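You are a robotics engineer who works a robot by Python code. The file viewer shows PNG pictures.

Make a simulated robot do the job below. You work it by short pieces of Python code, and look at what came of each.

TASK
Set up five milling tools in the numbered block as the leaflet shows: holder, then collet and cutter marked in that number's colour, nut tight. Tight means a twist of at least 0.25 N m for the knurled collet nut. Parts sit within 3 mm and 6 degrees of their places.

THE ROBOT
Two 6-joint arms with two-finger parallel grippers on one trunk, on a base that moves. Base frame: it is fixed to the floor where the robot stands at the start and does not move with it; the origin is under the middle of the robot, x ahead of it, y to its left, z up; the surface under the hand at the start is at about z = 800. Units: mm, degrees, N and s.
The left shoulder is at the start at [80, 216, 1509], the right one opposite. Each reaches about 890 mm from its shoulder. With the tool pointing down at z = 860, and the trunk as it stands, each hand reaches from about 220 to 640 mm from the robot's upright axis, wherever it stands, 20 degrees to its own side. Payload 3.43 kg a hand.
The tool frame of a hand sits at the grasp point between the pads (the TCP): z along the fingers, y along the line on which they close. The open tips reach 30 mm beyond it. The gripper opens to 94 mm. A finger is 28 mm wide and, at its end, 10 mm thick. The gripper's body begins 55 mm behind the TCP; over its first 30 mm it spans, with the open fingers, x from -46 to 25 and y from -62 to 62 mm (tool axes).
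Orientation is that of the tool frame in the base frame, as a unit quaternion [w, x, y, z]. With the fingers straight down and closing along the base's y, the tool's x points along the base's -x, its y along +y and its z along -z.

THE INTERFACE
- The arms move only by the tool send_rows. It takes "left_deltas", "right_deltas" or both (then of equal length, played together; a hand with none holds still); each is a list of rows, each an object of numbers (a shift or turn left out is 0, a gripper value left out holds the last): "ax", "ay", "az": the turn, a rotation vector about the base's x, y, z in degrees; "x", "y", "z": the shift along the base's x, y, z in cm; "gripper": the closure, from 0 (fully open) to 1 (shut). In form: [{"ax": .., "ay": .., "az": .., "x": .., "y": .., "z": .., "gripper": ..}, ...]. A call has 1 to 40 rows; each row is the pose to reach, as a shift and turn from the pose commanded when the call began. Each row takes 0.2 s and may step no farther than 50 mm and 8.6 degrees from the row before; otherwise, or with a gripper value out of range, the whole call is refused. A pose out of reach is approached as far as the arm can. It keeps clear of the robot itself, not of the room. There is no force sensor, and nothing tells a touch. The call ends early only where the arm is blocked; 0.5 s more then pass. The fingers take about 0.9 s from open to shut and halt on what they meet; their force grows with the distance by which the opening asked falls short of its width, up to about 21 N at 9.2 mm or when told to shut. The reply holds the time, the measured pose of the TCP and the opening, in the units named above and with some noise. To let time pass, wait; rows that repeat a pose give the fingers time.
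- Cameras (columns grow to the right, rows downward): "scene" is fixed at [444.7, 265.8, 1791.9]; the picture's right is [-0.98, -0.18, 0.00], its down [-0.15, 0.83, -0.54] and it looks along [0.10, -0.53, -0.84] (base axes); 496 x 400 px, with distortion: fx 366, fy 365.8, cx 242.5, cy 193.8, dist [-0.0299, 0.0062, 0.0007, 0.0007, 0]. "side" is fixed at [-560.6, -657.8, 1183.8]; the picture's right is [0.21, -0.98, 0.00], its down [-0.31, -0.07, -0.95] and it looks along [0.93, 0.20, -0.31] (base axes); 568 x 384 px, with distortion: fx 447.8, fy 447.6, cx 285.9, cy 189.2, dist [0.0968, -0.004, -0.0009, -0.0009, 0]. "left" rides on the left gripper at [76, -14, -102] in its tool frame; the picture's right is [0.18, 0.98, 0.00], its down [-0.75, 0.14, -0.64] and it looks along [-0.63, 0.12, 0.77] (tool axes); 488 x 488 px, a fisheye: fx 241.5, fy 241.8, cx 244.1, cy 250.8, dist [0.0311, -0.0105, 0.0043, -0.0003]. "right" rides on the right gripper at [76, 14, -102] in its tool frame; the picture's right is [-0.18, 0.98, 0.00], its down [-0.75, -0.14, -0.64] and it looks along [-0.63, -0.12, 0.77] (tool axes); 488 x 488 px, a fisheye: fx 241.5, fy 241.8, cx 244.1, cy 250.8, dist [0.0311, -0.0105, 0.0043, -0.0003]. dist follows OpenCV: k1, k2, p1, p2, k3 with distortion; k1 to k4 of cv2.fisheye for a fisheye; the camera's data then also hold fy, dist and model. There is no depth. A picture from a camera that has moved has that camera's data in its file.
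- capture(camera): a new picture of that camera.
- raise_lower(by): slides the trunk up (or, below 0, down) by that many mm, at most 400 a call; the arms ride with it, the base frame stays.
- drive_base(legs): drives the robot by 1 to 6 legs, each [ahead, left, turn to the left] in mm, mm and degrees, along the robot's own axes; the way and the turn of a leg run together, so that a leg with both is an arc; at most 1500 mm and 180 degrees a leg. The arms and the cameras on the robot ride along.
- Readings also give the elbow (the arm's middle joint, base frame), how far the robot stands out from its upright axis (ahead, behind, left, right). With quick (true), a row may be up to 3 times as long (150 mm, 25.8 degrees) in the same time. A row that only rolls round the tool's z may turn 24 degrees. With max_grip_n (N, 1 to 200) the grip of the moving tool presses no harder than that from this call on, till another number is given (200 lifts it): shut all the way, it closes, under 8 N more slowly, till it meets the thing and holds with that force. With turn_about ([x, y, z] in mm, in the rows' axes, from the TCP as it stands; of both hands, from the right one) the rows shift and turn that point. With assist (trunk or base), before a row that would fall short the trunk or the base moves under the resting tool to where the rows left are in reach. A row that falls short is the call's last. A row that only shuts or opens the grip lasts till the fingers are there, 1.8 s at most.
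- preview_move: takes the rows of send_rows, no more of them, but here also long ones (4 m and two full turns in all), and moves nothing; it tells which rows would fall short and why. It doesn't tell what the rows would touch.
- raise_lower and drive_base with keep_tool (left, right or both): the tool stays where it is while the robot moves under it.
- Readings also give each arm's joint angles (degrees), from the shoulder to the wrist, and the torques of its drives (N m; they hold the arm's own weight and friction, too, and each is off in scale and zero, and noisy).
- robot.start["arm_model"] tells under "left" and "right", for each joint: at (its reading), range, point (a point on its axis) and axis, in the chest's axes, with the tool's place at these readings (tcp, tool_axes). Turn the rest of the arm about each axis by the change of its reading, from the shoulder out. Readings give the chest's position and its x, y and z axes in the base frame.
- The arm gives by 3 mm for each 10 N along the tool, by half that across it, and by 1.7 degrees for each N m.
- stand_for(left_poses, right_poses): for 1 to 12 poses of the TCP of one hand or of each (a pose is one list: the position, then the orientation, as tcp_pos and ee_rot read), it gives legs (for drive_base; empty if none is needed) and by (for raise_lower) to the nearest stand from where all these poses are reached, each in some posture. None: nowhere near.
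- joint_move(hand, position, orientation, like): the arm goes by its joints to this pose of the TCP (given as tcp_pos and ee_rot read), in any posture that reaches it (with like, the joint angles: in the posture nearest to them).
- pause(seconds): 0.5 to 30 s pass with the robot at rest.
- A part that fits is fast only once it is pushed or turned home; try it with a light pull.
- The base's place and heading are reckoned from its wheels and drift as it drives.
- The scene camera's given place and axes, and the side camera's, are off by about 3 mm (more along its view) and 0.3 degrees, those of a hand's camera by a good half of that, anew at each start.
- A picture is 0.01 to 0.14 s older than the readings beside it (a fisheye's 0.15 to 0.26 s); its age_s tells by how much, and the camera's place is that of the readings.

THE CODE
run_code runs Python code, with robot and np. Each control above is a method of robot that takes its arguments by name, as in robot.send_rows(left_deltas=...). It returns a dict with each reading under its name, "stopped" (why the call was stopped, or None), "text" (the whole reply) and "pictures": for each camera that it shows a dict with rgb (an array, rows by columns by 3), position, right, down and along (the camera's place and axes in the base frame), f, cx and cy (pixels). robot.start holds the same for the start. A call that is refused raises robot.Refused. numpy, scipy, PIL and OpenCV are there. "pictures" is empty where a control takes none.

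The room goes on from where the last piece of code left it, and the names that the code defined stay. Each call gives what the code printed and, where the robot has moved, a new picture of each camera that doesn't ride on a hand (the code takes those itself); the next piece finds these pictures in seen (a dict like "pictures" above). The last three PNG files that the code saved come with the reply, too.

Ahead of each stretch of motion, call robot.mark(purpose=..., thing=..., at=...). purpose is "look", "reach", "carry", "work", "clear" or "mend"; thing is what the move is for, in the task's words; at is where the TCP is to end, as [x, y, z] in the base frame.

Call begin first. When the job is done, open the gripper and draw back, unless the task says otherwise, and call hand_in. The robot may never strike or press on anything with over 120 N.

Request:
begin()

```text
The code runs in /workdir/runs/start0.
clock: 0.0
left_tcp_pos: [571.7, -33.8, 1058.1]
left_ee_rot: [0.0, 0.0, 1.0, 0.0]
left_gripper_width: 93.9
left_joint angles: [-26.9, 34.1, 0.0, 68.6, 0.0, -102.7, 27.0]
left_joint torques: [-1.45, 17.8, 0.6, 8.37, 0.37, 0.01, 0.03]
left_elbow: [287.5, 108.9, 1228.6]
right_tcp_pos: [242.9, -703.4, 1056.7]
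right_ee_rot: [0.0, 0.0, 1.0, 0.0]
right_gripper_width: 94.0
right_joint angles: [71.6, 27.4, 0.0, 79.8, 0.0, -107.2, -71.6]
right_joint torques: [0.07, 23.67, 0.71, 6.91, 0.04, -0.03, 0.02]
right_elbow: [144.2, -405.4, 1204.6]
trunk travel left (down, up): [-840.0, 0.0]
robot x, y, heading: [-2.0, -0.4, 0.1]
stands out: [623.0, 332.0, 309.0, 765.0]
chest position: [0.6, 0.2, 1508.0]
chest axes: [[1.0, 0.0, -0.0002], [0.0, 1.0, 0.0002], [0.0002, -0.0002, 1.0]]
at 0 s; pictures: scene, side
```

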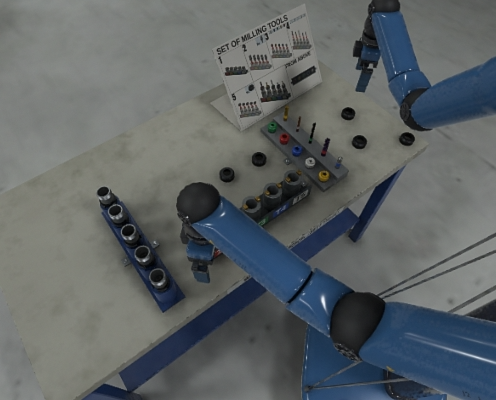

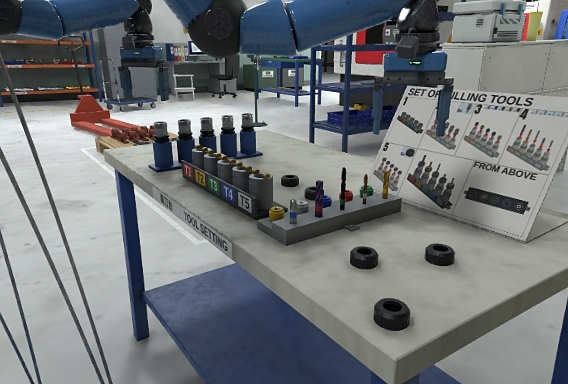

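```python
import cv2, json
from PIL import Image
print(robot.start.keys())
print(robot.start['arm_model'])
P=robot.start['pictures']
for k,v in P.items():
    print(k,{a:b for a,b in v.items() if a!='rgb'})
def save(p,name,scale=2,crop=None):
    im=p['rgb'] if isinstance(p,dict) else p
    if crop: im=im[crop[1]:crop[3],crop[0]:crop[2]]
    im=cv2.resize(np.ascontiguousarray(im),None,fx=scale,fy=scale,interpolation=cv2.INTER_CUBIC)
    Image.fromarray(im).save(name)
l=robot.capture(camera='left'); r=robot.capture(camera='right')
print(l.keys()); print(l['text'])
L0=l['pictures']['left'];R0=r['pictures']['right']
print({a:b for a,b in L0.items() if a!='rgb'})
save(L0,'l.png');save(R0,'r.png')
save(P['side'],'s.png',4,(330,70,568,260))
```

```text
dict_keys(['stopped', 'text', 'clock', 'left_tcp_pos', 'left_ee_rot', 'left_gripper_width', 'left_joint angles', 'left_joint torques', 'left_elbow', 'right_tcp_pos', 'right_ee_rot', 'right_gripper_width', 'right_joint angles', 'right_joint torques', 'right_elbow', 'trunk travel left (down, up)', 'robot x, y, heading', 'stands out', 'chest position', 'chest axes', 'pictures', 'arm_model'])
{'left': {'at': [-26.94, 34.09, 0.0, 68.62, 0.0, -102.71, 26.95], 'range': [[-107.0, 107.0], [-66.0, 124.0], [0.0, 0.0], [2.0, 147.0], [-164.0, 164.0], [-115.0, 115.0], [-172.0, 172.0]], 'point': [[79.7, 215.9, 102.1], [79.7, 215.9, 0.2], [134.0, 188.3, -89.8], [288.2, 109.9, -279.2], [383.8, 61.3, -292.9], [571.6, -34.1, -245.3], [571.6, -34.2, -315.3]], 'axis': [[-0.0002, 0.0002, 1.0], [-0.4531, -0.8914, 0.0001], [0.0, 0.0, 0.0], [-0.4531, -0.8914, 0.0001], [-0.8696, 0.442, -0.2203], [-0.4531, -0.8915, 0.0], [-0.0002, 0.0001, 1.0]], 'slides': [False, False, False, False, False, False, False], 'tcp': [571.6, -34.2, -450.3], 'tool_axes': [[-1.0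, -0.0002, -0.0002], [-0.0002, 1.0, -0.0001], [0.0002, -0.0001, -1.0]]}, 'right': {'at': [71.62, 27.39, 0.0, 79.82, -0.01, -107.21, -71.61], 'range': [[-107.0, 107.0], [-66.0, 124.0], [0.0, 0.0], [2.0, 147.0], [-164.0, 164.0], [-115.0, 115.0], [-172.0, 172.0]], 'point': [[79.7, -215.4, 102.1], [79.7, -215.4, 0.3], [95.5, -262.9, -96.3], [142.7, -404.8, -304.5], [176.8, -507.3, -309.7], [241.8, -703.1, -245.8], [241.8, -703.1, -315.8]], 'axis': [[0.0002, -0.0002, -1.0], [-0.949, -0.3154, -0.0001], [0.0, 0.0, 0.0], [-0.949, -0.3154, -0.0001], [0.3012, -0.9064, 0.2961], [-0.949, -0.3153, 0.0], [0.0001, -0.0002, -1.0]], 'slides': [False, False, False, False, False, False, False], 'tcp': [241.8, -703.1, -450.8], 'tool_axes': [[-1.0, 0.0001, -0.0001], [0.0001, 1.0, -0.0002], [0.0001, -0.0002, -1.0]]}}
scene {'position': array([ 444.7,  265.8, 1791.9]), 'right': array([-0.984 , -0.1783,  0.    ]), 'down': array([-0.1497,  0.826 , -0.5434]), 'along': array([ 0.0969, -0.5347, -0.8395]), 'f': 366.0, 'cx': 242.5, 'cy': 193.8, 'fy': 365.8, 'dist': array([-0.0299,  0.0062,  0.0007,  0.0007,  0.    ]), 'model': 'radial', 'age_s': 0.087}
right {'position': array([ 166.1, -688.5, 1159.9]), 'right': array([1.843e-01, 9.829e-01, 3.000e-04]), 'down': array([ 0.7541, -0.1416,  0.6413]), 'along': array([ 0.6304, -0.1179, -0.7673]), 'f': 241.5, 'cx': 244.1, 'cy': 250.8, 'fy': 241.8, 'dist': array([ 0.0311, -0.0105,  0.0043, -0.0003]), 'model': 'fisheye', 'age_s': 0.243}
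left {'position': array([ 495.8,  -49.9, 1161. ]), 'right': array([-1.833e-01,  9.831e-01,  4.000e-04]), 'down': array([0.7539, 0.1402, 0.6419]), 'along': array([ 0.6309,  0.1179, -0.7668]), 'f': 241.5, 'cx': 244.1, 'cy': 250.8, 'fy': 241.8, 'dist': array([ 0.0311, -0.0105,  0.0043, -0.0003]), 'model': 'fisheye', 'age_s': 0.226}
side {'position': array([-560.6, -657.8, 1183.8]), 'right': array([ 0.2088, -0.978 ,  0.    ]), 'down': array([-0.3072, -0.0656, -0.9494]), 'along': array([ 0.9284,  0.1982, -0.3142]), 'f': 447.8, 'cx': 285.9, 'cy': 189.2, 'fy': 447.6, 'dist': array([ 0.0968, -0.004 , -0.0009, -0.0009,  0.    ]), 'model': 'radial', 'age_s': 0.076}
dict_keys(['stopped', 'text', 'taken', 'pictures'])
taken
{'position': array([ 495.8,  -49.9, 1161. ]), 'right': array([-1.833e-01,  9.831e-01,  4.000e-04]), 'down': array([0.7539, 0.1402, 0.6419]), 'along': array([ 0.6309,  0.1179, -0.7668]), 'f': 241.5, 'cx': 244.1, 'cy': 250.8, 'fy': 241.8, 'dist': array([ 0.0311, -0.0105,  0.0043, -0.0003]), 'model': 'fisheye', 'age_s': 0.226}
at 0 s; pictures: l.png, r.png, s.png
```

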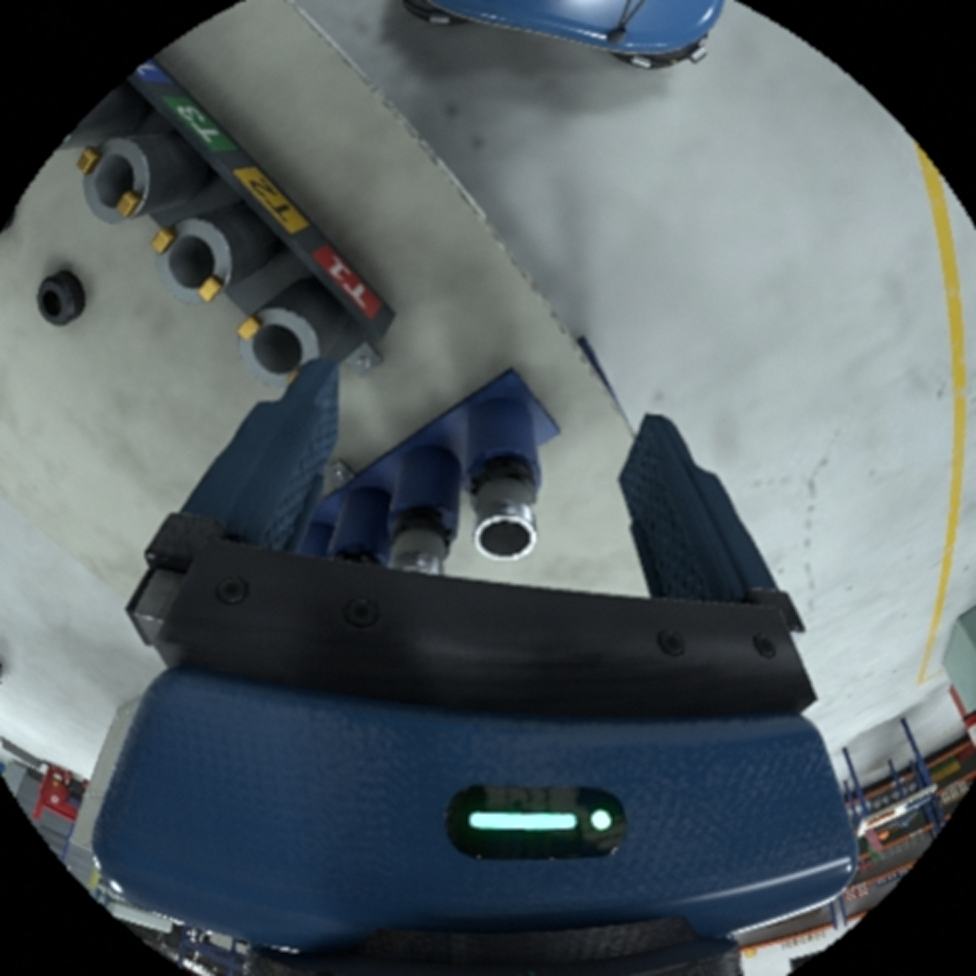

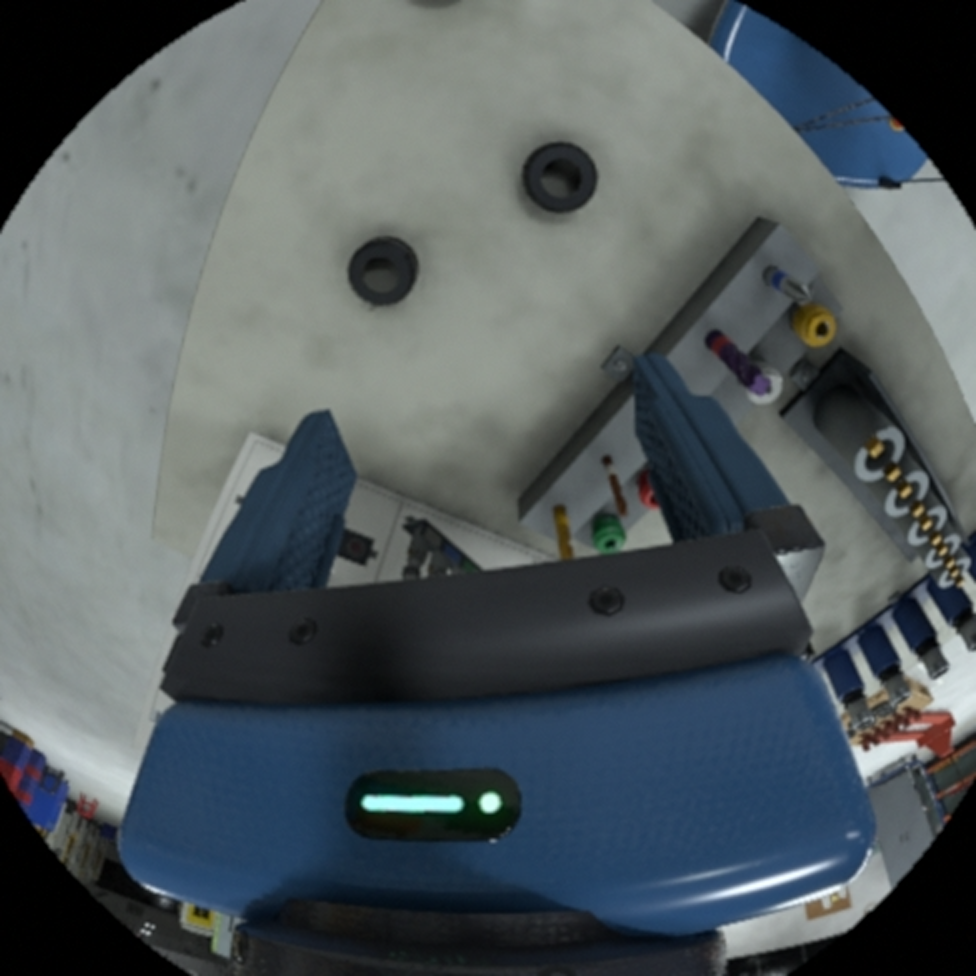

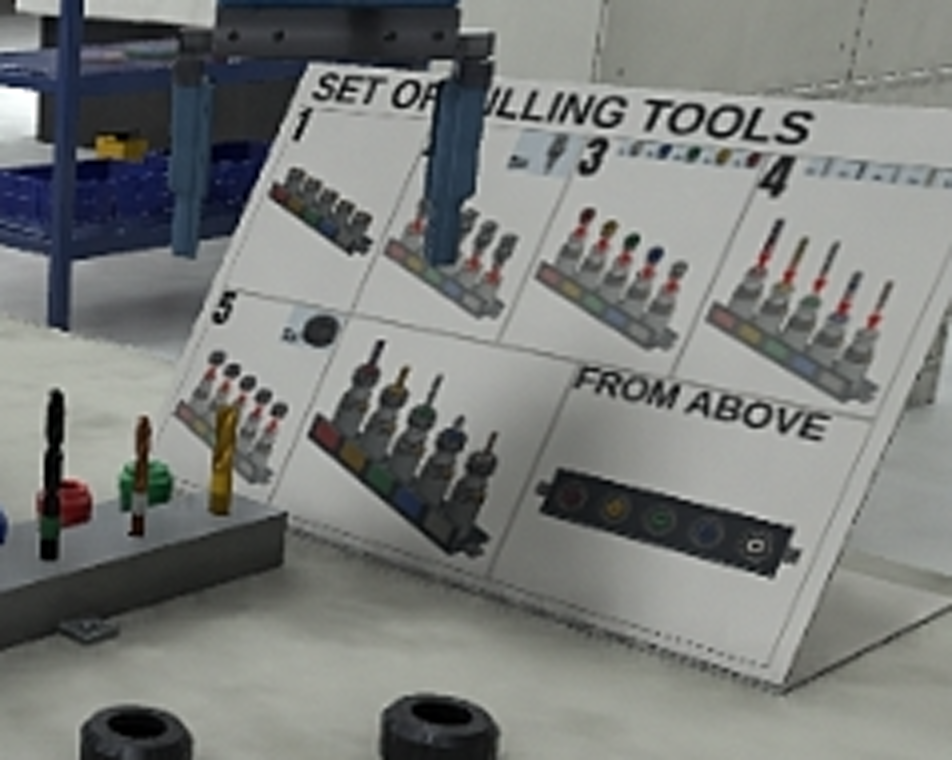

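```python
save(P['side'],'s.png',5,(130,95,300,240))
save(P['side'],'s2.png',6,(250,150,420,260))
save(P['scene'],'s3.png',5,(195,0,425,230))
```

```text
at 0 s; pictures: s.png, s2.png, s3.png
```

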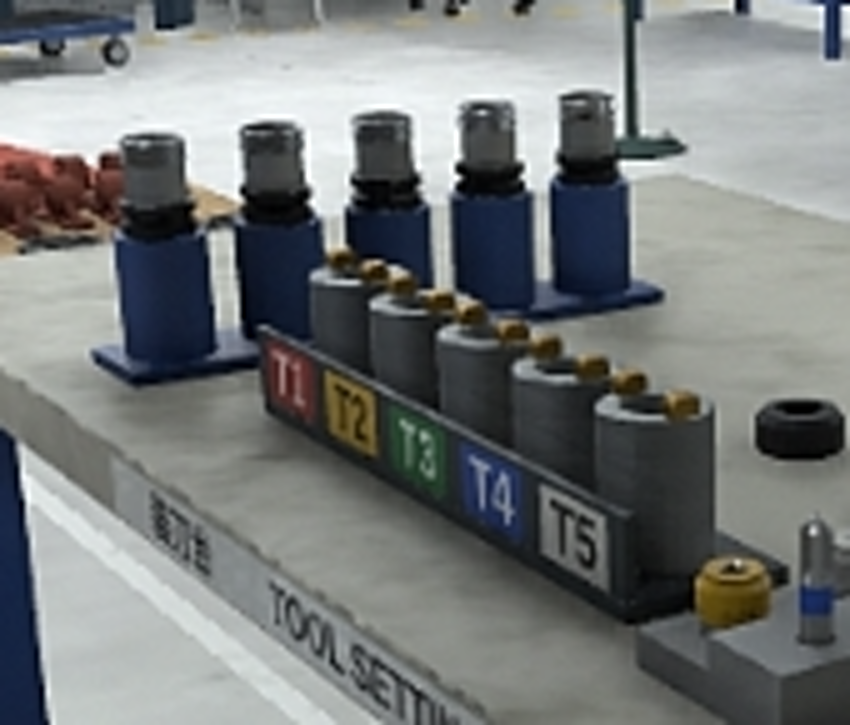

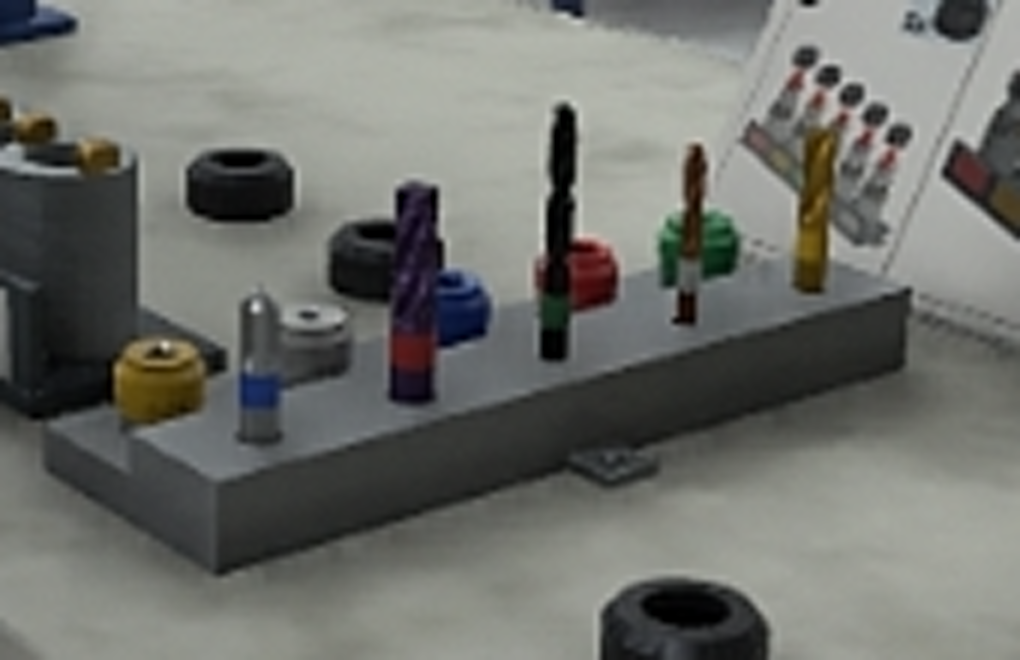

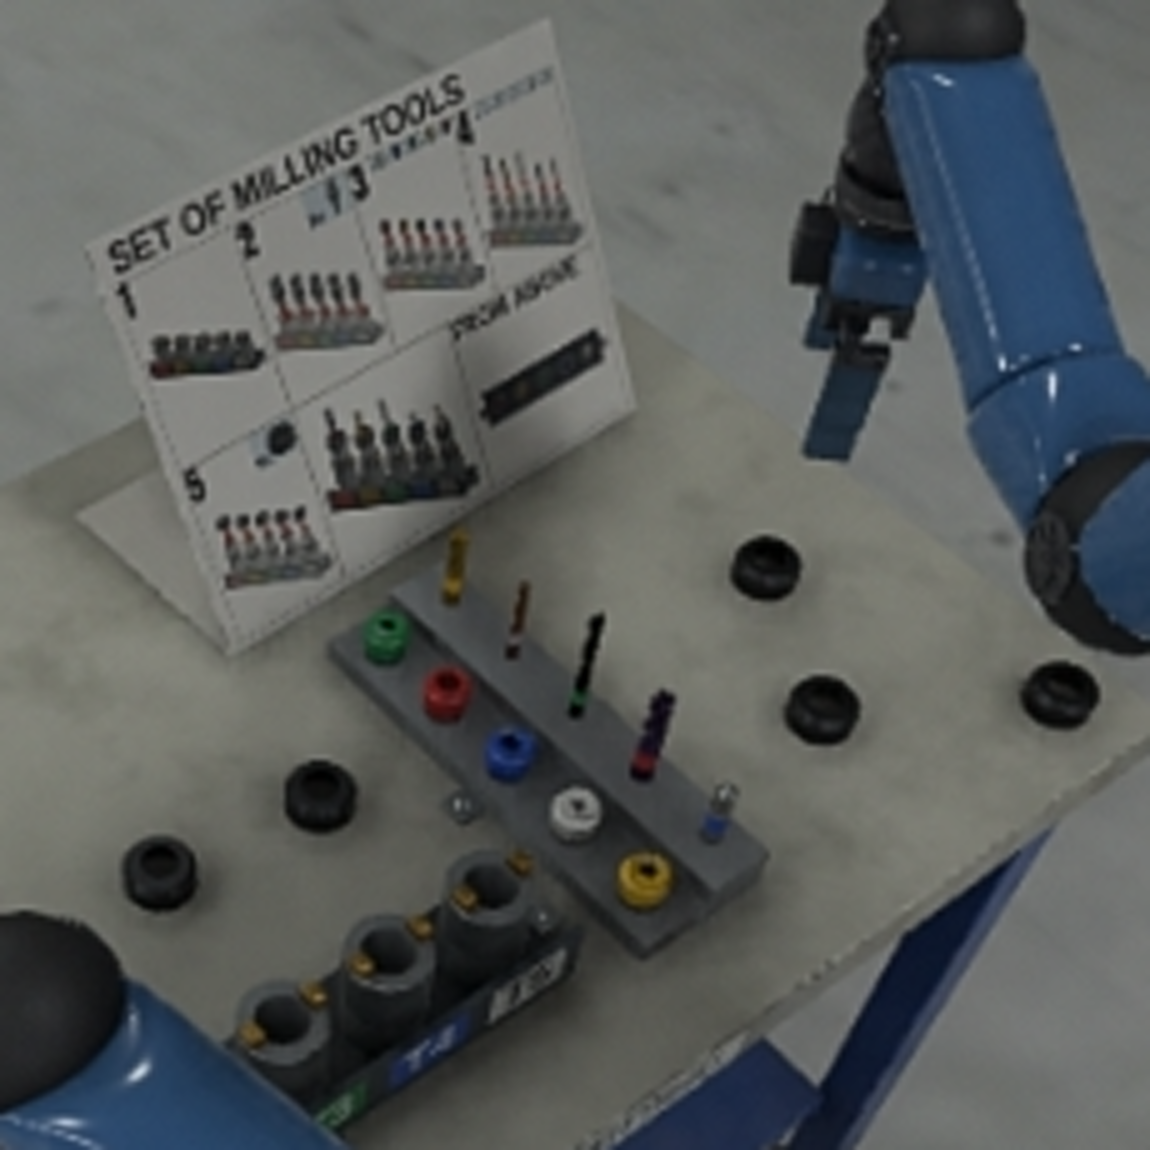

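```python
from scipy.spatial.transform import Rotation as Rot
from scipy.optimize import least_squares
np.set_printoptions(precision=2,suppress=True,linewidth=160)
def camR(p):
    M=np.array([p['right'],p['down'],p['along']],float)
    u,s,vt=np.linalg.svd(M); return u@vt
def Kof(p): return np.array([[p['f'],0,p['cx']],[0,p['fy'],p['cy']],[0,0,1.]])
def proj(p,X):
    X=np.atleast_2d(np.array(X,float)); c=(X-p['position'])@camR(p).T
    d=p['dist']
    if p['model']=='fisheye':
        r=np.hypot(c[:,0],c[:,1])+1e-12; th=np.arctan2(r,c[:,2])
        td=th*(1+d[0]*th**2+d[1]*th**4+d[2]*th**6+d[3]*th**8)
        x=td*c[:,0]/r;y=td*c[:,1]/r
    else:
        a=c[:,0]/c[:,2];b=c[:,1]/c[:,2];r2=a*a+b*b
        k=1+d[0]*r2+d[1]*r2**2+d[4]*r2**3
        x=a*k+2*d[2]*a*b+d[3]*(r2+2*a*a);y=b*k+d[2]*(r2+2*b*b)+2*d[3]*a*b
    return np.stack([p['f']*x+p['cx'],p['fy']*y+p['cy']],1)
def ray(p,uv):
    uv=np.atleast_2d(np.array(uv,float)); d=p['dist']
    if p['model']=='fisheye':
        x=(uv[:,0]-p['cx'])/p['f'];y=(uv[:,1]-p['cy'])/p['fy'];td=np.hypot(x,y)+1e-12;th=td.copy()
        for _ in range(20): th=td/(1+d[0]*th**2+d[1]*th**4+d[2]*th**6+d[3]*th**8)
        c=np.stack([np.sin(th)*x/td,np.sin(th)*y/td,np.cos(th)],1)
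    else:
        n=cv2.undistortPoints(uv.reshape(-1,1,2),Kof(p),np.array(d,float)).reshape(-1,2)
        c=np.c_[n,np.ones(len(n))];c/=np.linalg.norm(c,axis=1)[:,None]
    return c@camR(p)
def onz(p,uv,z):
    r=ray(p,uv);t=(z-p['position'][2])/r[:,2];o=p['position']+r*t[:,None]
    return o[0] if len(o)==1 else o
def tri(obs):
    A=np.zeros((3,3));b=np.zeros(3)
    for p,uv in obs:
        r=ray(p,uv)[0];M=np.eye(3)-np.outer(r,r);A+=M;b+=M@p['position']
    X=np.linalg.solve(A,b)
    return X,[np.round(proj(p,X)[0]-uv,1).tolist() for p,uv in obs]
def unz(uv,crop,scale): return ((uv[0]+.5)/scale-.5+crop[0],(uv[1]+.5)/scale-.5+crop[1])
def ortho(p,c,half,z,res=0.25,ang=0):
    hx,hy=(half,half) if np.isscalar(half) else half
    u=np.arange(-hx,hx,res);v=np.arange(-hy,hy,res)
    U,V=np.meshgrid(u,v);a=np.radians(ang)
    X=np.stack([c[0]+U*np.cos(a)+V*np.sin(a),c[1]+U*np.sin(a)-V*np.cos(a),np.full(U.shape,z)],-1).reshape(-1,3)
    q=proj(p,X).reshape(U.shape+(2,)).astype(np.float32)
    return cv2.remap(p['rgb'],q[...,0],q[...,1],cv2.INTER_CUBIC)
def avg(cam,n=6):
    ps=[robot.capture(camera=cam)['pictures'][cam] for _ in range(n)]
    p=dict(ps[-1]);p['rgb']=np.clip(np.mean([q['rgb'].astype(float) for q in ps],0)+.5,0,255).astype(np.uint8)
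    for k in ('position','right','down','along'): p[k]=np.mean([q[k] for q in ps],0)
    return p
SC0=avg('scene');SD0=avg('side');L0=avg('left');R0=avg('right')
def gam(im,g=0.6): return (255*(im/255.)**g).astype(np.uint8)
save(gam(SC0['rgb']),'a.png',7,(80,175,220,325))
save(gam(L0['rgb']),'b.png',7,(150,170,300,300))
save(gam(SD0['rgb']),'c.png',8,(140,105,275,185))
print(robot.capture(camera='left')['text'])
```

```text
taken
at 0 s; pictures: a.png, b.png, c.png
```

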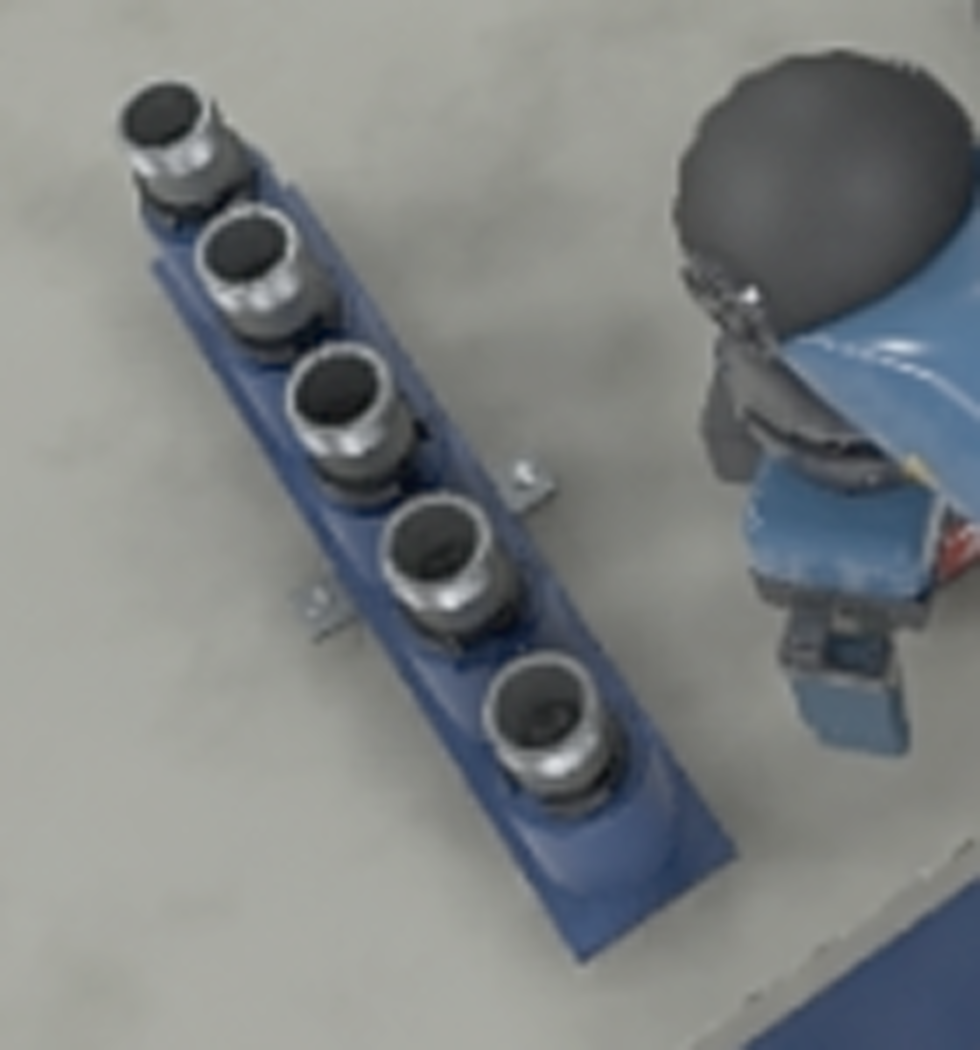

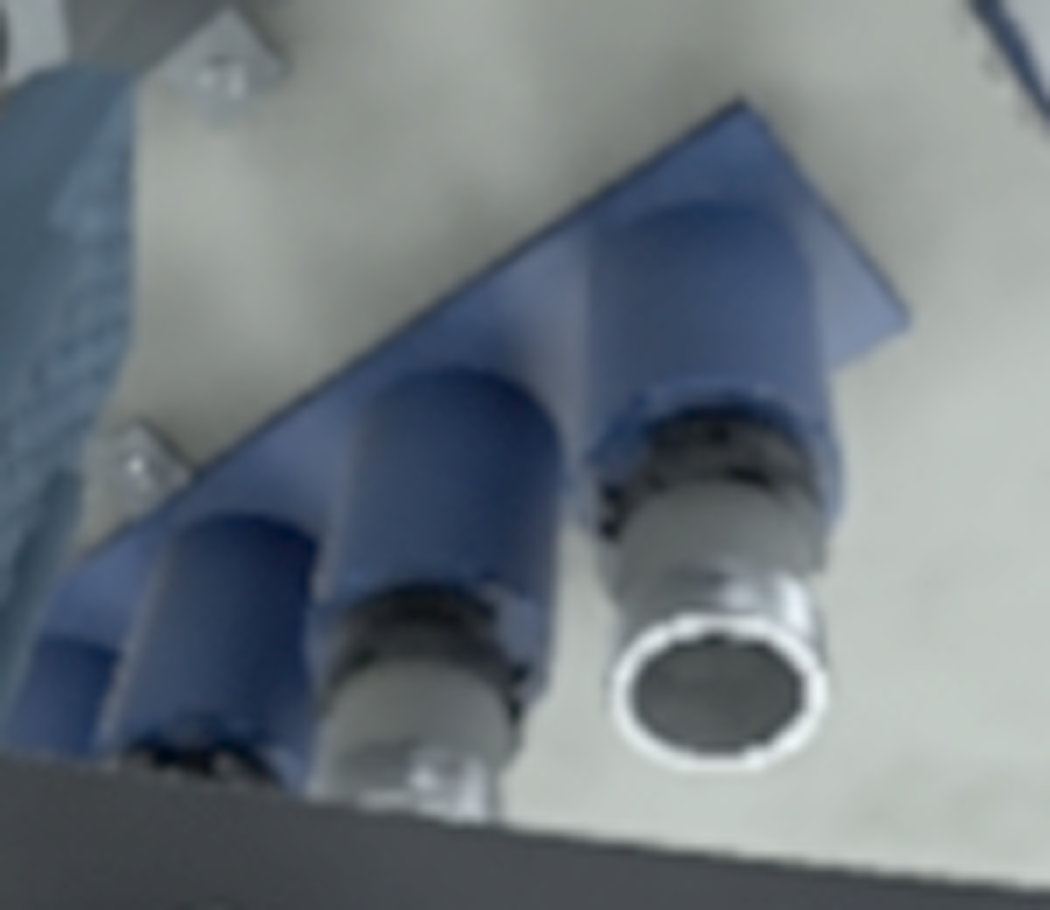

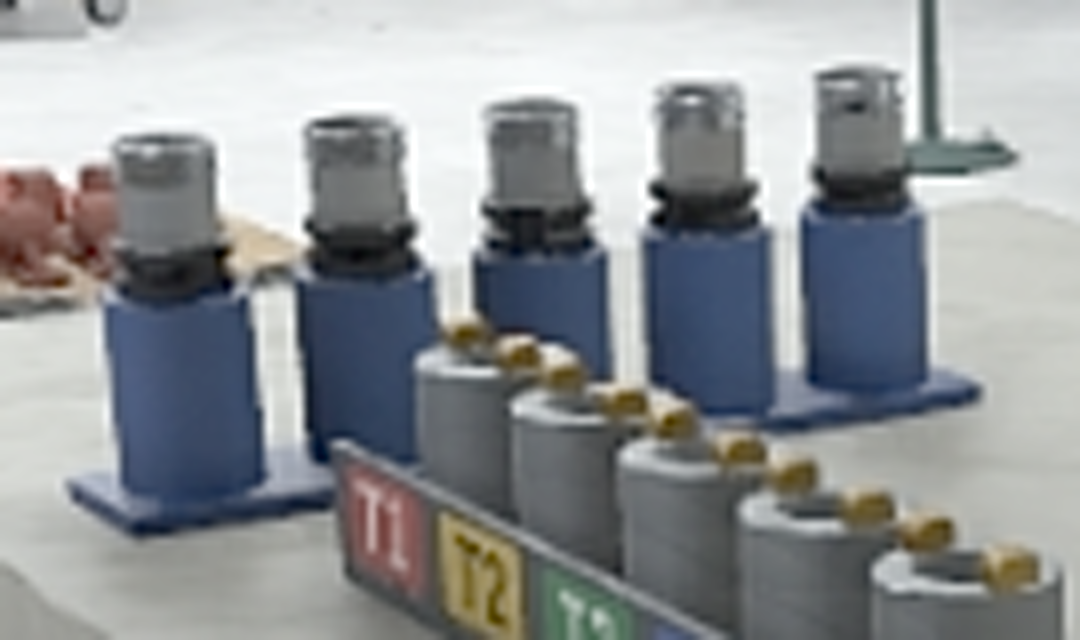

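```python
hs=[(540,703),(437,543),(338,390),(247,250),(163,117)]
hd=[(163,140),(353,124),(530,107),(698,90),(857,74)]
for a,b in zip(hs,hd):
    print(tri([(SC0,unz(a,(80,175),7)),(SD0,unz(b,(140,105),8))]))
print('H1 3',tri([(SC0,unz(hs[0],(80,175),7)),(SD0,unz(hd[0],(140,105),8)),(L0,unz((718,693),(150,170),7))]))
print('rack corner',tri([(SC0,unz((737,853),(80,175),7)),(SD0,unz((135,522),(140,105),8)),(L0,unz((742,103),(150,170),7))]))
print('rack corner',tri([(SC0,unz((583,960),(80,175),7)),(SD0,unz((68,482),(140,105),8)),(L0,unz((910,320),(150,170),7))]))
save(gam(L0['rgb']),'b.png',6,(20,20,210,210))
save(gam(R0['rgb']),'a.png',5,(250,95,488,333))
save(gam(SC0['rgb']),'c.png',7,(210,95,360,240))
```

```text
(array([701.13,  -1.4 , 947.43]), [[0.6, 1.9], [1.5, -0.7]])
(array([755.95, -52.58, 946.79]), [[0.5, 1.7], [1.2, -0.7]])
(array([ 811.6 , -103.87,  947.13]), [[0.5, 1.8], [1.2, -0.8]])
(array([ 867.08, -155.12,  947.26]), [[0.4, 1.5], [1.0, -0.7]])
(array([ 922.35, -207.01,  947.49]), [[0.3, 1.4], [0.9, -0.7]])
H1 3 (array([700.38,  -1.65, 946.76]), [[1.0, 2.0], [1.5, -0.4], [-0.1, 1.2]])
rack corner (array([648.99,  -2.31, 810.16]), [[1.0, 1.4], [1.4, -0.4], [0.3, 1.0]])
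rack corner (array([695.91,  49.22, 810.93]), [[0.8, 1.8], [1.5, -0.5], [0.1, 0.3]])
at 0 s; pictures: b.png, a.png, c.png
```

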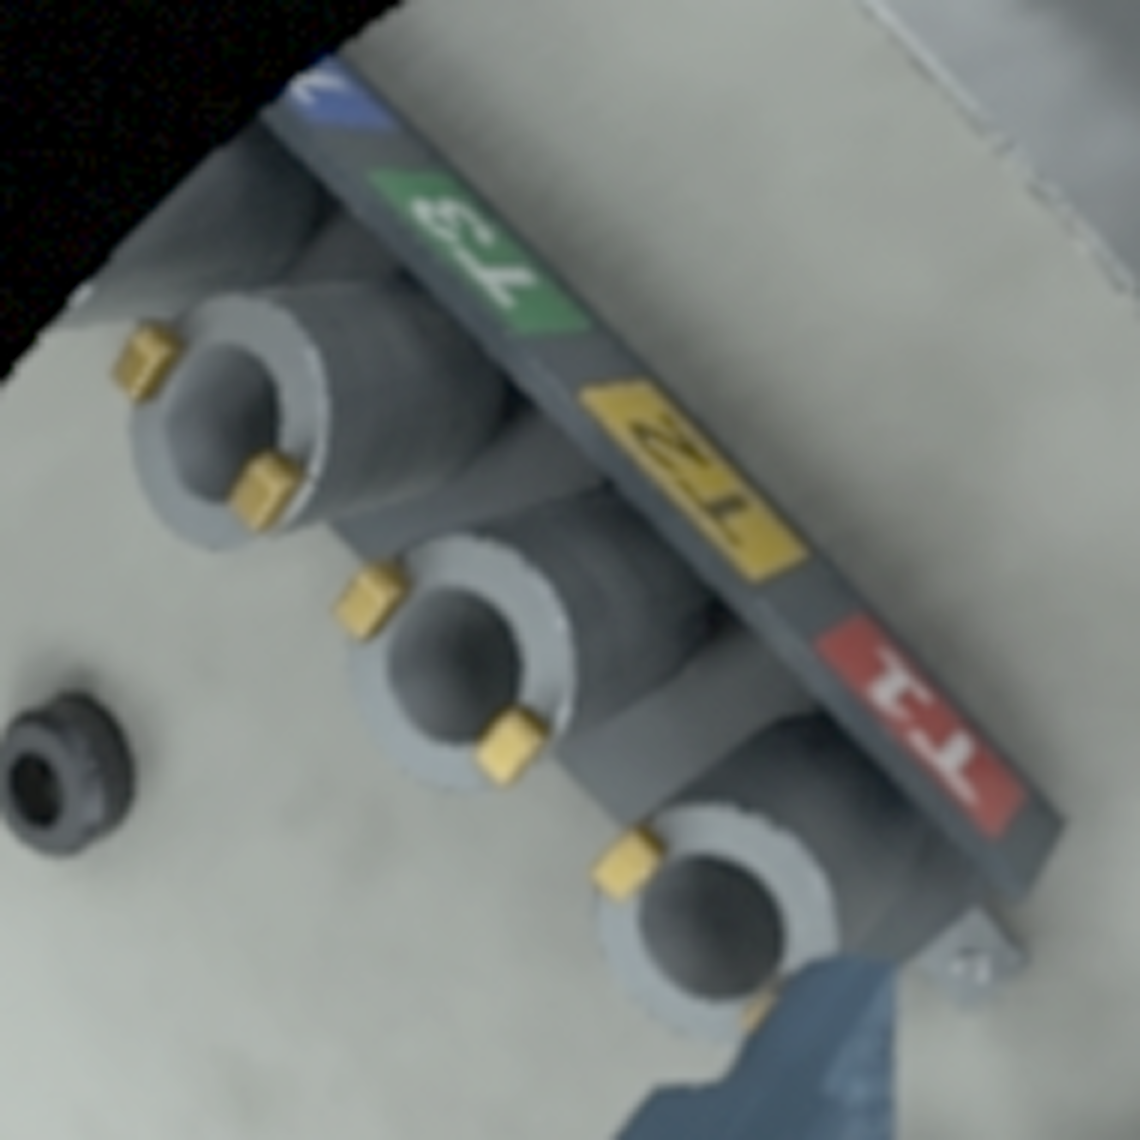

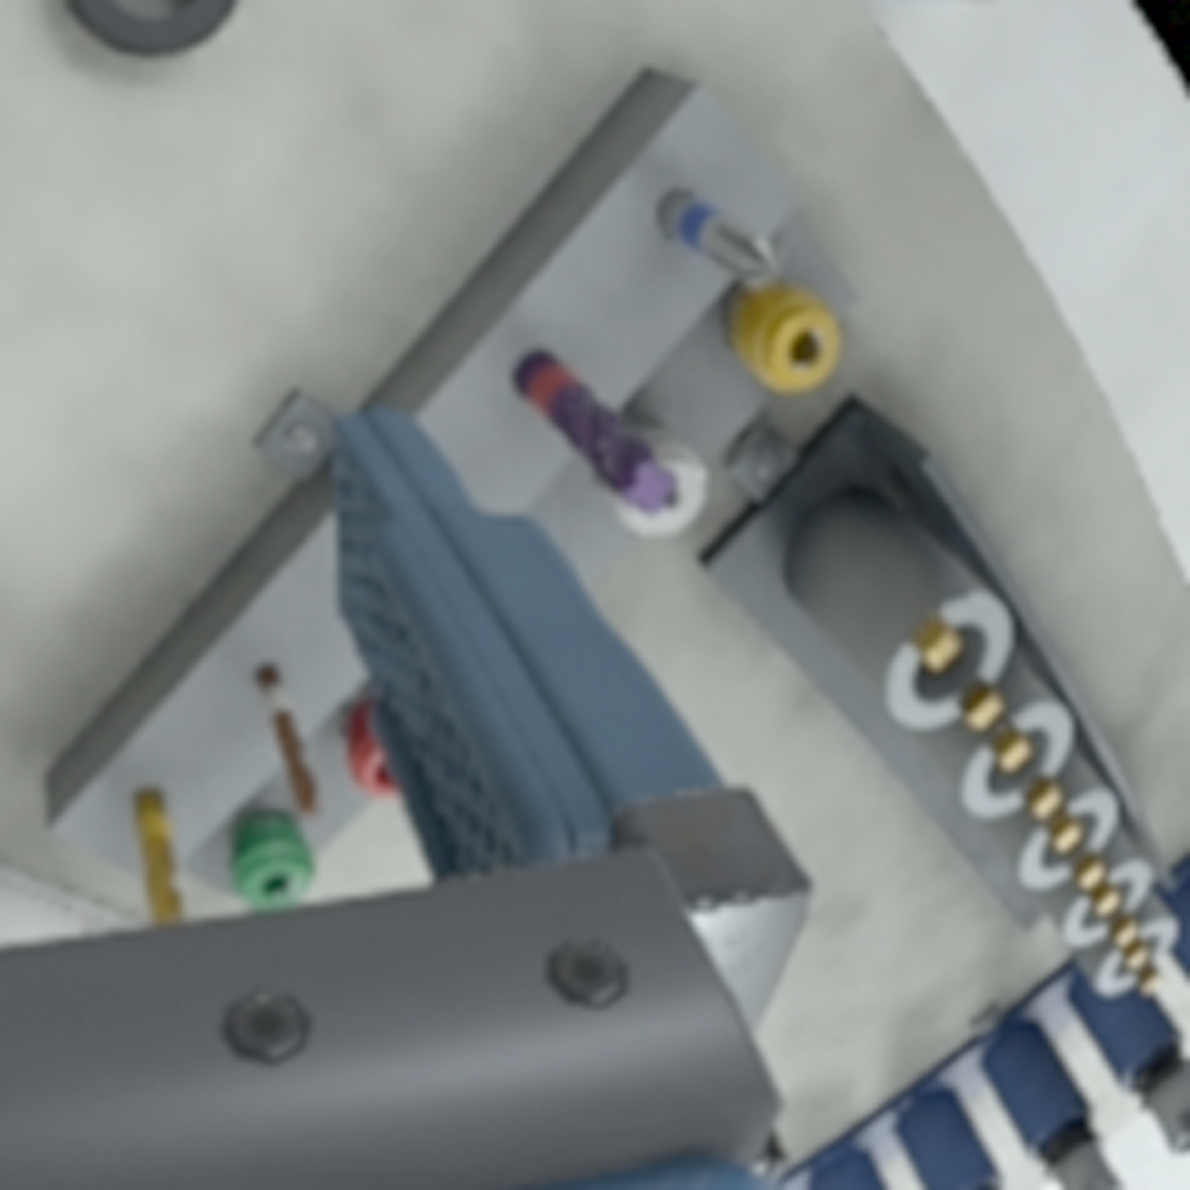

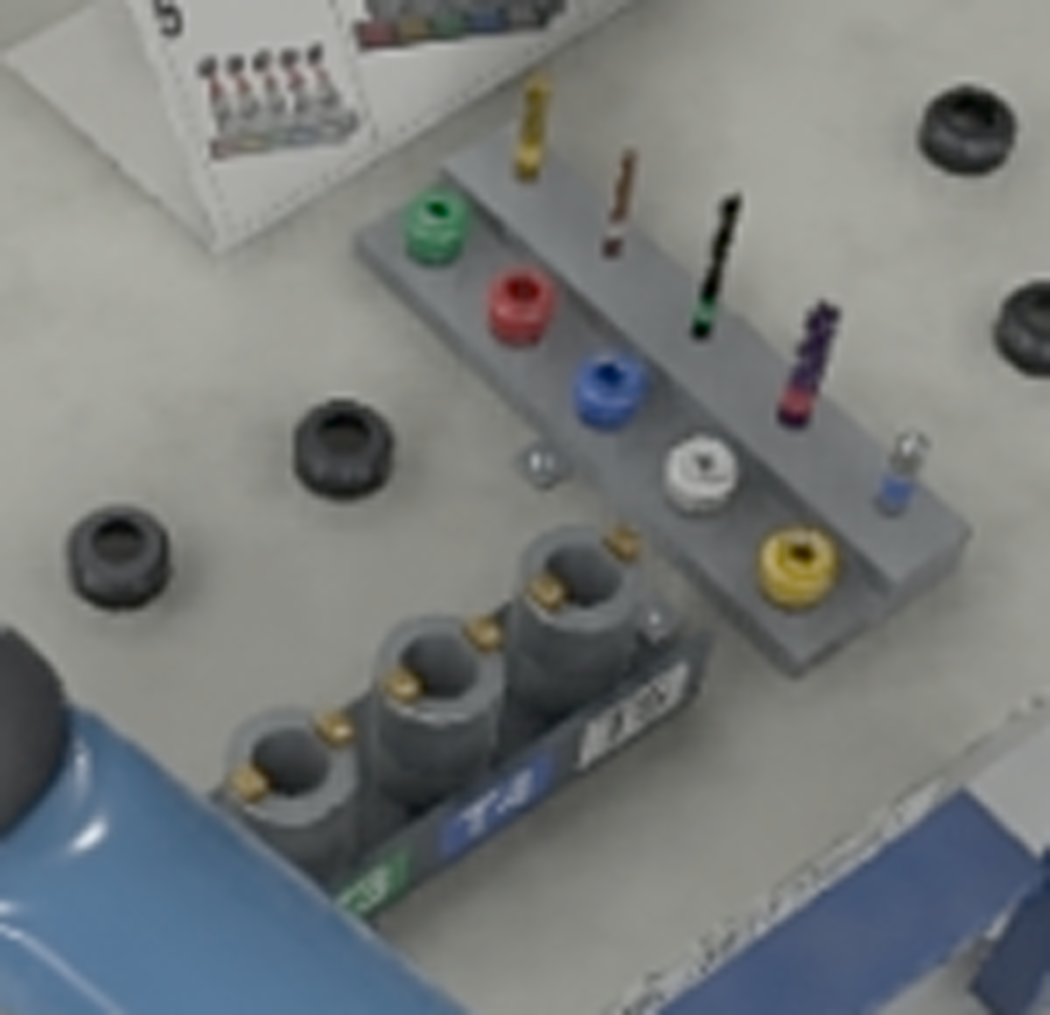

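```python
cams={'sc':SC0,'sd':SD0,'l':L0,'r':R0}
O={}
def add(n,cam,uv,crop,s): O.setdefault(n,[]).append((cam,np.array(unz(uv,crop,s))))
for i,(a,b) in enumerate(zip(hs,hd)):
    add(f'H{i+1}','sc',a,(80,175),7);add(f'H{i+1}','sd',b,(140,105),8)
add('H1','l',(718,693),(150,170),7)
for n,a,b,c in [('rc1',(737,853),(135,522),(742,103)),('rc2',(583,960),(68,482),(910,320))]:
    add(n,'sc',a,(80,175),7);add(n,'sd',b,(140,105),8);add(n,'l',c,(150,170),7)
add('screw','sc',(526,478),(80,175),7);add('screw','l',(138,466),(150,170),7)
for n,uv in dict(T3b=(145,362),T3a=(263,492),T2b=(370,600),T2a=(510,747),T1b=(627,866)).items(): add(n,'l',uv,(20,20),6)
for n,uv in dict(T1b=(520,350),T2a=(562,372),T2b=(627,400),T3a=(675,420),T3b=(742,450),T4a=(795,473),T4b=(868,505),T5a=(927,530),T5b=(1012,567)).items(): add(n,'sd',uv,(140,105),8)
for n,uv in dict(T3a=(247,783),T3b=(335,727),T4a=(402,686),T4b=(484,633),T5a=(546,593),T5b=(624,543),cg=(437,209),cr=(522,287),cb=(611,374),cw=(703,462),cy=(801,553),ky=(527,173),kw=(611,247),kg=(701,328),kr=(794,414),kb=(892,503),ty=(538,80),tw=(630,152),tg=(733,198),tr=(826,313),tb=(915,437),tc=(970,530)).items(): add(n,'sc',uv,(210,95),7)
for n,uv in dict(T5b=(938,643),T5a=(982,707),T4b=(1012,750),T4a=(1045,800),T3b=(1067,835),T3a=(1092,878),cy=(805,347),cg=(275,887),kb=(680,212),kr=(537,373),kw=(266,674),ky=(149,800),tr=(650,488),tw=(308,808),tb=(772,268),tc=(697,85)).items(): add(n,'r',uv,(250,95),5)
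for n,uv in dict(cy=(160,348),cw=(308,315),cb=(450,276),cr=(580,246),cg=(700,216),ky=(810,287),kw=(684,320),kg=(553,355),kr=(412,396),kb=(260,437),ty=(822,132),tw=(696,143),tg=(564,102),tr=(416,187),tb=(260,285),tc=(218,482),N1=(240,158),N2=(386,230),N3=(685,603)).items(): add(n,'sd',uv,(250,150),6)
add('N1','sc',(120,540),(210,95),7);add('N2','sc',(344,432),(210,95),7);add('N1','l',(30,785),(20,20),6)
add('N3','sc',(823,697),(195,0),5);add('N4','sc',(767,555),(195,0),5);add('N5','sc',(1063,682),(195,0),5)
add('N3','r',(560,180),(0,0),2);add('N4','r',(381,273),(0,0),2);add('N4','sd',(440,714),(330,70),4);add('N5','sd',(392,306),(0,0),1)
def adj(p,d):
    q=dict(p);q['position']=p['position']+d[:3];M=camR(p)@Rot.from_rotvec(np.radians(d[3:])).as_matrix().T
    q['right'],q['down'],q['along']=M;return q
names=list(O);X0=np.array([tri([(cams[c],uv) for c,uv in O[n]])[0] for n in names])
sig={'sc':(3,.3),'sd':(3,.3),'l':(1.5,.18),'r':(1.5,.18)}
def res(x):
    cs={k:adj(cams[k],x[6*i:6*i+6]) for i,k in enumerate(cams)};X=x[24:].reshape(-1,3);r=[]
    for n,Xi in zip(names,X):
        for c,uv in O[n]: r+=list((proj(cs[c],Xi)[0]-uv)/0.4)
    for i,k in enumerate(cams): r+=list(x[6*i:6*i+3]/sig[k][0])+list(x[6*i+3:6*i+6]/sig[k][1])
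    return np.array(r)
s=least_squares(res,np.r_[np.zeros(24),X0.ravel()],loss='soft_l1')
print(s.x[:24].reshape(4,6)); CA={k:s.x[6*i:6*i+6] for i,k in enumerate(cams)}
cs={k:adj(cams[k],CA[k]) for k in cams}
W=dict(zip(names,s.x[24:].reshape(-1,3)))
for n in names: print(n,W[n],[(c,np.round(proj(cs[c],W[n])[0]-uv,1).tolist()) for c,uv in O[n]])
```

```text
[[-1.15  0.08  1.75  0.19  0.27 -0.17]
 [-1.92 -3.03 -4.28  0.13 -0.16 -0.09]
 [-0.35 -0.57 -0.31  0.02  0.07 -0.01]
 [ 1.37  1.47  0.58 -0.4   0.08 -0.09]]
H1 [697.67  -2.69 946.53] [('sc', [0.1, 0.5]), ('sd', [-0.0, -0.0]), ('l', [-0.2, 0.1])]
H2 [752.53 -54.61 945.89] [('sc', [0.0, 0.0]), ('sd', [0.0, -0.0])]
H3 [ 808.   -106.16  946.13] [('sc', [0.0, 0.1]), ('sd', [0.1, -0.1])]
H4 [ 863.18 -157.49  946.09] [('sc', [-0.0, -0.0]), ('sd', [-0.0, 0.0])]
H5 [ 918.16 -209.5   946.19] [('sc', [-0.0, -0.1]), ('sd', [-0.1, 0.1])]
rc1 [646.54  -3.39 809.85] [('sc', [-0.0, -0.3]), ('sd', [0.0, 0.1]), ('l', [0.2, -0.0])]
rc2 [693.54  48.14 811.27] [('sc', [-0.3, 0.0]), ('sd', [0.2, -0.2]), ('l', [0.1, -0.3])]
screw [ 774.04 -139.71  810.03] [('sc', [0.0, 0.4]), ('l', [-0.2, 0.1])]
T3b [ 496.12 -295.71  892.45] [('l', [-0.1, -0.0]), ('sd', [-0.2, -0.1]), ('sc', [-0.1, 0.0]), ('r', [-0.3, 0.0])]
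T3a [ 526.98 -262.74  893.59] [('l', [0.1, 0.1]), ('sd', [-0.2, -0.3]), ('sc', [0.1, -0.2]), ('r', [-0.2, -0.2])]
T2b [ 551.09 -237.4   892.24] [('l', [-0.1, 0.0]), ('sd', [-0.1, 0.1])]
T2a [ 581.45 -203.79  893.9 ] [('l', [0.1, -0.1]), ('sd', [0.2, -0.2])]
T1b [ 605.77 -177.94  894.29] [('l', [-0.0, 0.0]), ('sd', [-0.1, 0.1])]
T4a [ 471.72 -321.32  892.49] [('sd', [-0.2, -0.0]), ('sc', [-0.1, -0.1]), ('r', [-0.1, -0.1])]
T4b [ 441.2  -354.18  892.2 ] [('sd', [-0.1, -0.0]), ('sc', [-0.1, -0.1]), ('r', [-0.0, -0.1])]
T5a [ 417.66 -379.53  892.12] [('sd', [0.1, 0.1]), ('sc', [-0.1, -0.1]), ('r', [0.1, -0.1])]
T5b [ 386.8  -412.55  891.85] [('sd', [-0.2, -0.0]), ('sc', [-0.0, -0.2]), ('r', [-0.1, -0.0])]
cg [ 495.27 -636.16  847.36] [('sc', [0.1, -0.2]), ('r', [0.2, 0.1]), ('sd', [0.1, 0.2])]
cr [ 447.59 -591.54  847.55] [('sc', [-0.0, -0.1]), ('sd', [-0.0, 0.0])]
cb [ 399.74 -546.11  847.75] [('sc', [-0.1, -0.5]), ('sd', [-0.2, 0.1])]
cw [ 351.82 -500.33  845.83] [('sc', [-0.0, -0.1]), ('sd', [-0.0, 0.0])]
cy [ 302.52 -456.29  845.95] [('sc', [0.3, -0.2]), ('r', [0.2, 0.3]), ('sd', [0.0, 0.8])]
ky [ 454.13 -679.68  835.04] [('sc', [-0.1, 0.1]), ('r', [-0.2, -0.1]), ('sd', [-0.2, -0.2])]
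kw [ 406.4  -634.95  834.92] [('sc', [-0.0, 0.5]), ('r', [0.1, -0.0]), ('sd', [0.3, -0.2])]
kg [ 357.74 -590.03  835.22] [('sc', [0.0, 0.4]), ('sd', [0.1, -0.1])]
kr [ 309.85 -545.24  834.17] [('sc', [-0.1, 0.3]), ('r', [-0.0, -0.1]), ('sd', [0.1, -0.2])]
kb [ 261.54 -499.97  834.63] [('sc', [-0.0, 0.2]), ('r', [-0.2, -0.1]), ('sd', [-0.1, -0.3])]
ty [ 454.77 -680.78  897.38] [('sc', [0.0, 0.3]), ('sd', [0.1, -0.1])]
tw [ 405.64 -635.18  903.71] [('sc', [0.1, 0.0]), ('r', [0.0, 0.1]), ('sd', [0.0, 0.1])]
tg [ 358.11 -589.75  929.68] [('sc', [-0.0, -0.3]), ('sd', [-0.1, 0.1])]
tr [ 310.09 -544.87  910.11] [('sc', [-0.2, -0.2]), ('r', [0.1, -0.1]), ('sd', [0.1, 0.1])]
tb [ 262.17 -500.07  886.75] [('sc', [0.1, -0.4]), ('r', [0.2, 0.1]), ('sd', [0.1, 0.6])]
tc [ 224.16 -493.75  832.49] [('sc', [0.1, -0.1]), ('r', [0.1, 0.1]), ('sd', [0.0, 0.2])]
N1 [ 614.27 -421.73  825.77] [('sd', [0.1, -0.1]), ('sc', [0.1, -0.1]), ('l', [0.1, -0.0])]
N2 [ 521.39 -504.12  825.07] [('sd', [-0.0, 0.0]), ('sc', [-0.0, -0.0])]
N3 [ 186.81 -645.84  822.62] [('sd', [0.4, 0.0]), ('sc', [-0.1, -0.0]), ('r', [0.3, -0.1])]
N4 [ 227.23 -777.81  821.4 ] [('sc', [0.1, 0.6]), ('r', [-0.4, 0.1]), ('sd', [-0.3, -0.0])]
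N5 [  17.2  -692.04  820.7 ] [('sc', [0.0, 0.3]), ('sd', [0.1, -0.1])]
at 0 s; pictures: none, as the robot has not moved
```

```python
th=np.degrees(np.arctan2(*(W['T1b']-W['T5b'])[[1,0]]));print(th, np.degrees(np.arctan2(*(W['H5']-W['H1'])[[1,0]])),np.degrees(np.arctan2(*(W['ky']-W['kb'])[[1,0]])))
TH=th-90
Dv=np.array([np.cos(np.radians(TH)),np.sin(np.radians(TH)),0]);Uv=np.array([-Dv[1],Dv[0],0]);Zv=np.array([0,0,1.])
RB=np.array([Dv,Uv,Zv])
def toB(X): return np.array(X)@RB.T
def frB(X): return np.array(X,float)@RB
for n in names: print(n,toB(W[n]))
print('bench corner',toB(tri([(cs['sc'],(430,145)),(cs['sd'],(395,362))])[0]))
for uv in [(430,145),(200,311),(80,398)]: print(toB(onz(cs['sc'],uv,801)))
for uv in [(240.5,130.5),(322,82)]: print('leaflet',toB(onz(cs['sc'],uv,801)))
print(toB(tri([(cs['sc'],unz((85,245),(195,0),5)),(cs['sd'],unz((308,62),(330,70),4))])[0]))
save(gam(SC0['rgb']),'a.png',2.5);save(gam(SD0['rgb']),'b.png',2)
im=ortho(cs['l'],frB((200,100,0)),500,150,res=1,ang=0);im2=ortho(cs['sc'],frB((200,100,0)),500,150,res=1,ang=0)
save(gam(np.hstack([im,im2])),'c.png',0.7)
print(frB((200,100,0)))
```

```text
46.97616133840752 -43.16523130094198 -43.019917522678675
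H1 [511.88 474.05 946.53]
H2 [587.41 473.53 945.89]
H3 [663.13 473.69 946.13]
H4 [738.5  473.81 946.09]
H5 [814.18 473.3  946.19]
rc1 [474.98 438.65 809.85]
rc2 [474.17 508.4  811.27]
screw [661.2  425.99 810.03]
T3b [564.46 122.32 892.45]
T3a [564.53 167.47 893.59]
T2b [564.86 202.45 892.24]
T2a [564.13 247.74 893.9 ]
T1b [564.26 283.23 894.29]
T4a [564.1   86.95 892.49]
T4b [564.2  42.1 892.2]
T5a [564.3    7.51 892.12]
T5b [564.26 -37.69 891.85]
cg [ 796.13 -127.15  847.36]
cr [ 730.83 -127.06  847.55]
cb [ 664.85 -126.5   847.75]
cw [ 598.58 -125.73  845.83]
cy [ 532.49 -127.17  845.95]
ky [ 795.75 -187.05  835.04]
kw [ 730.34 -186.9   834.92]
kg [ 664.12 -187.27  835.22]
kr [ 598.54 -187.19  834.17]
kb [ 532.34 -187.06  834.63]
ty [ 796.96 -187.41  897.38]
tw [ 729.93 -187.59  903.71]
tg [ 664.19 -186.81  929.68]
tr [ 598.47 -186.77  910.11]
tb [ 532.87 -186.71  886.75]
tc [ 500.76 -208.02  832.49]
N1 [736.82 110.8  825.77]
N2 [725.13 -12.8  825.07]
N3 [ 577.23 -344.7   822.62]
N4 [ 696.82 -413.59  821.4 ]
N5 [ 484.76 -494.19  820.7 ]
bench corner [ 420.33 -555.94  795.51]
[ 416.14 -547.67  801.  ]
[419.5  426.95 801.  ]
[418.13 772.17 801.  ]
leaflet [872.69 -46.25 801.  ]
leaflet [ 887.24 -467.04  801.  ]
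[1015.02  -37.32 1065.98]
[214.44 -63.35   0.  ]
at 0 s; pictures: a.png, b.png, c.png
```

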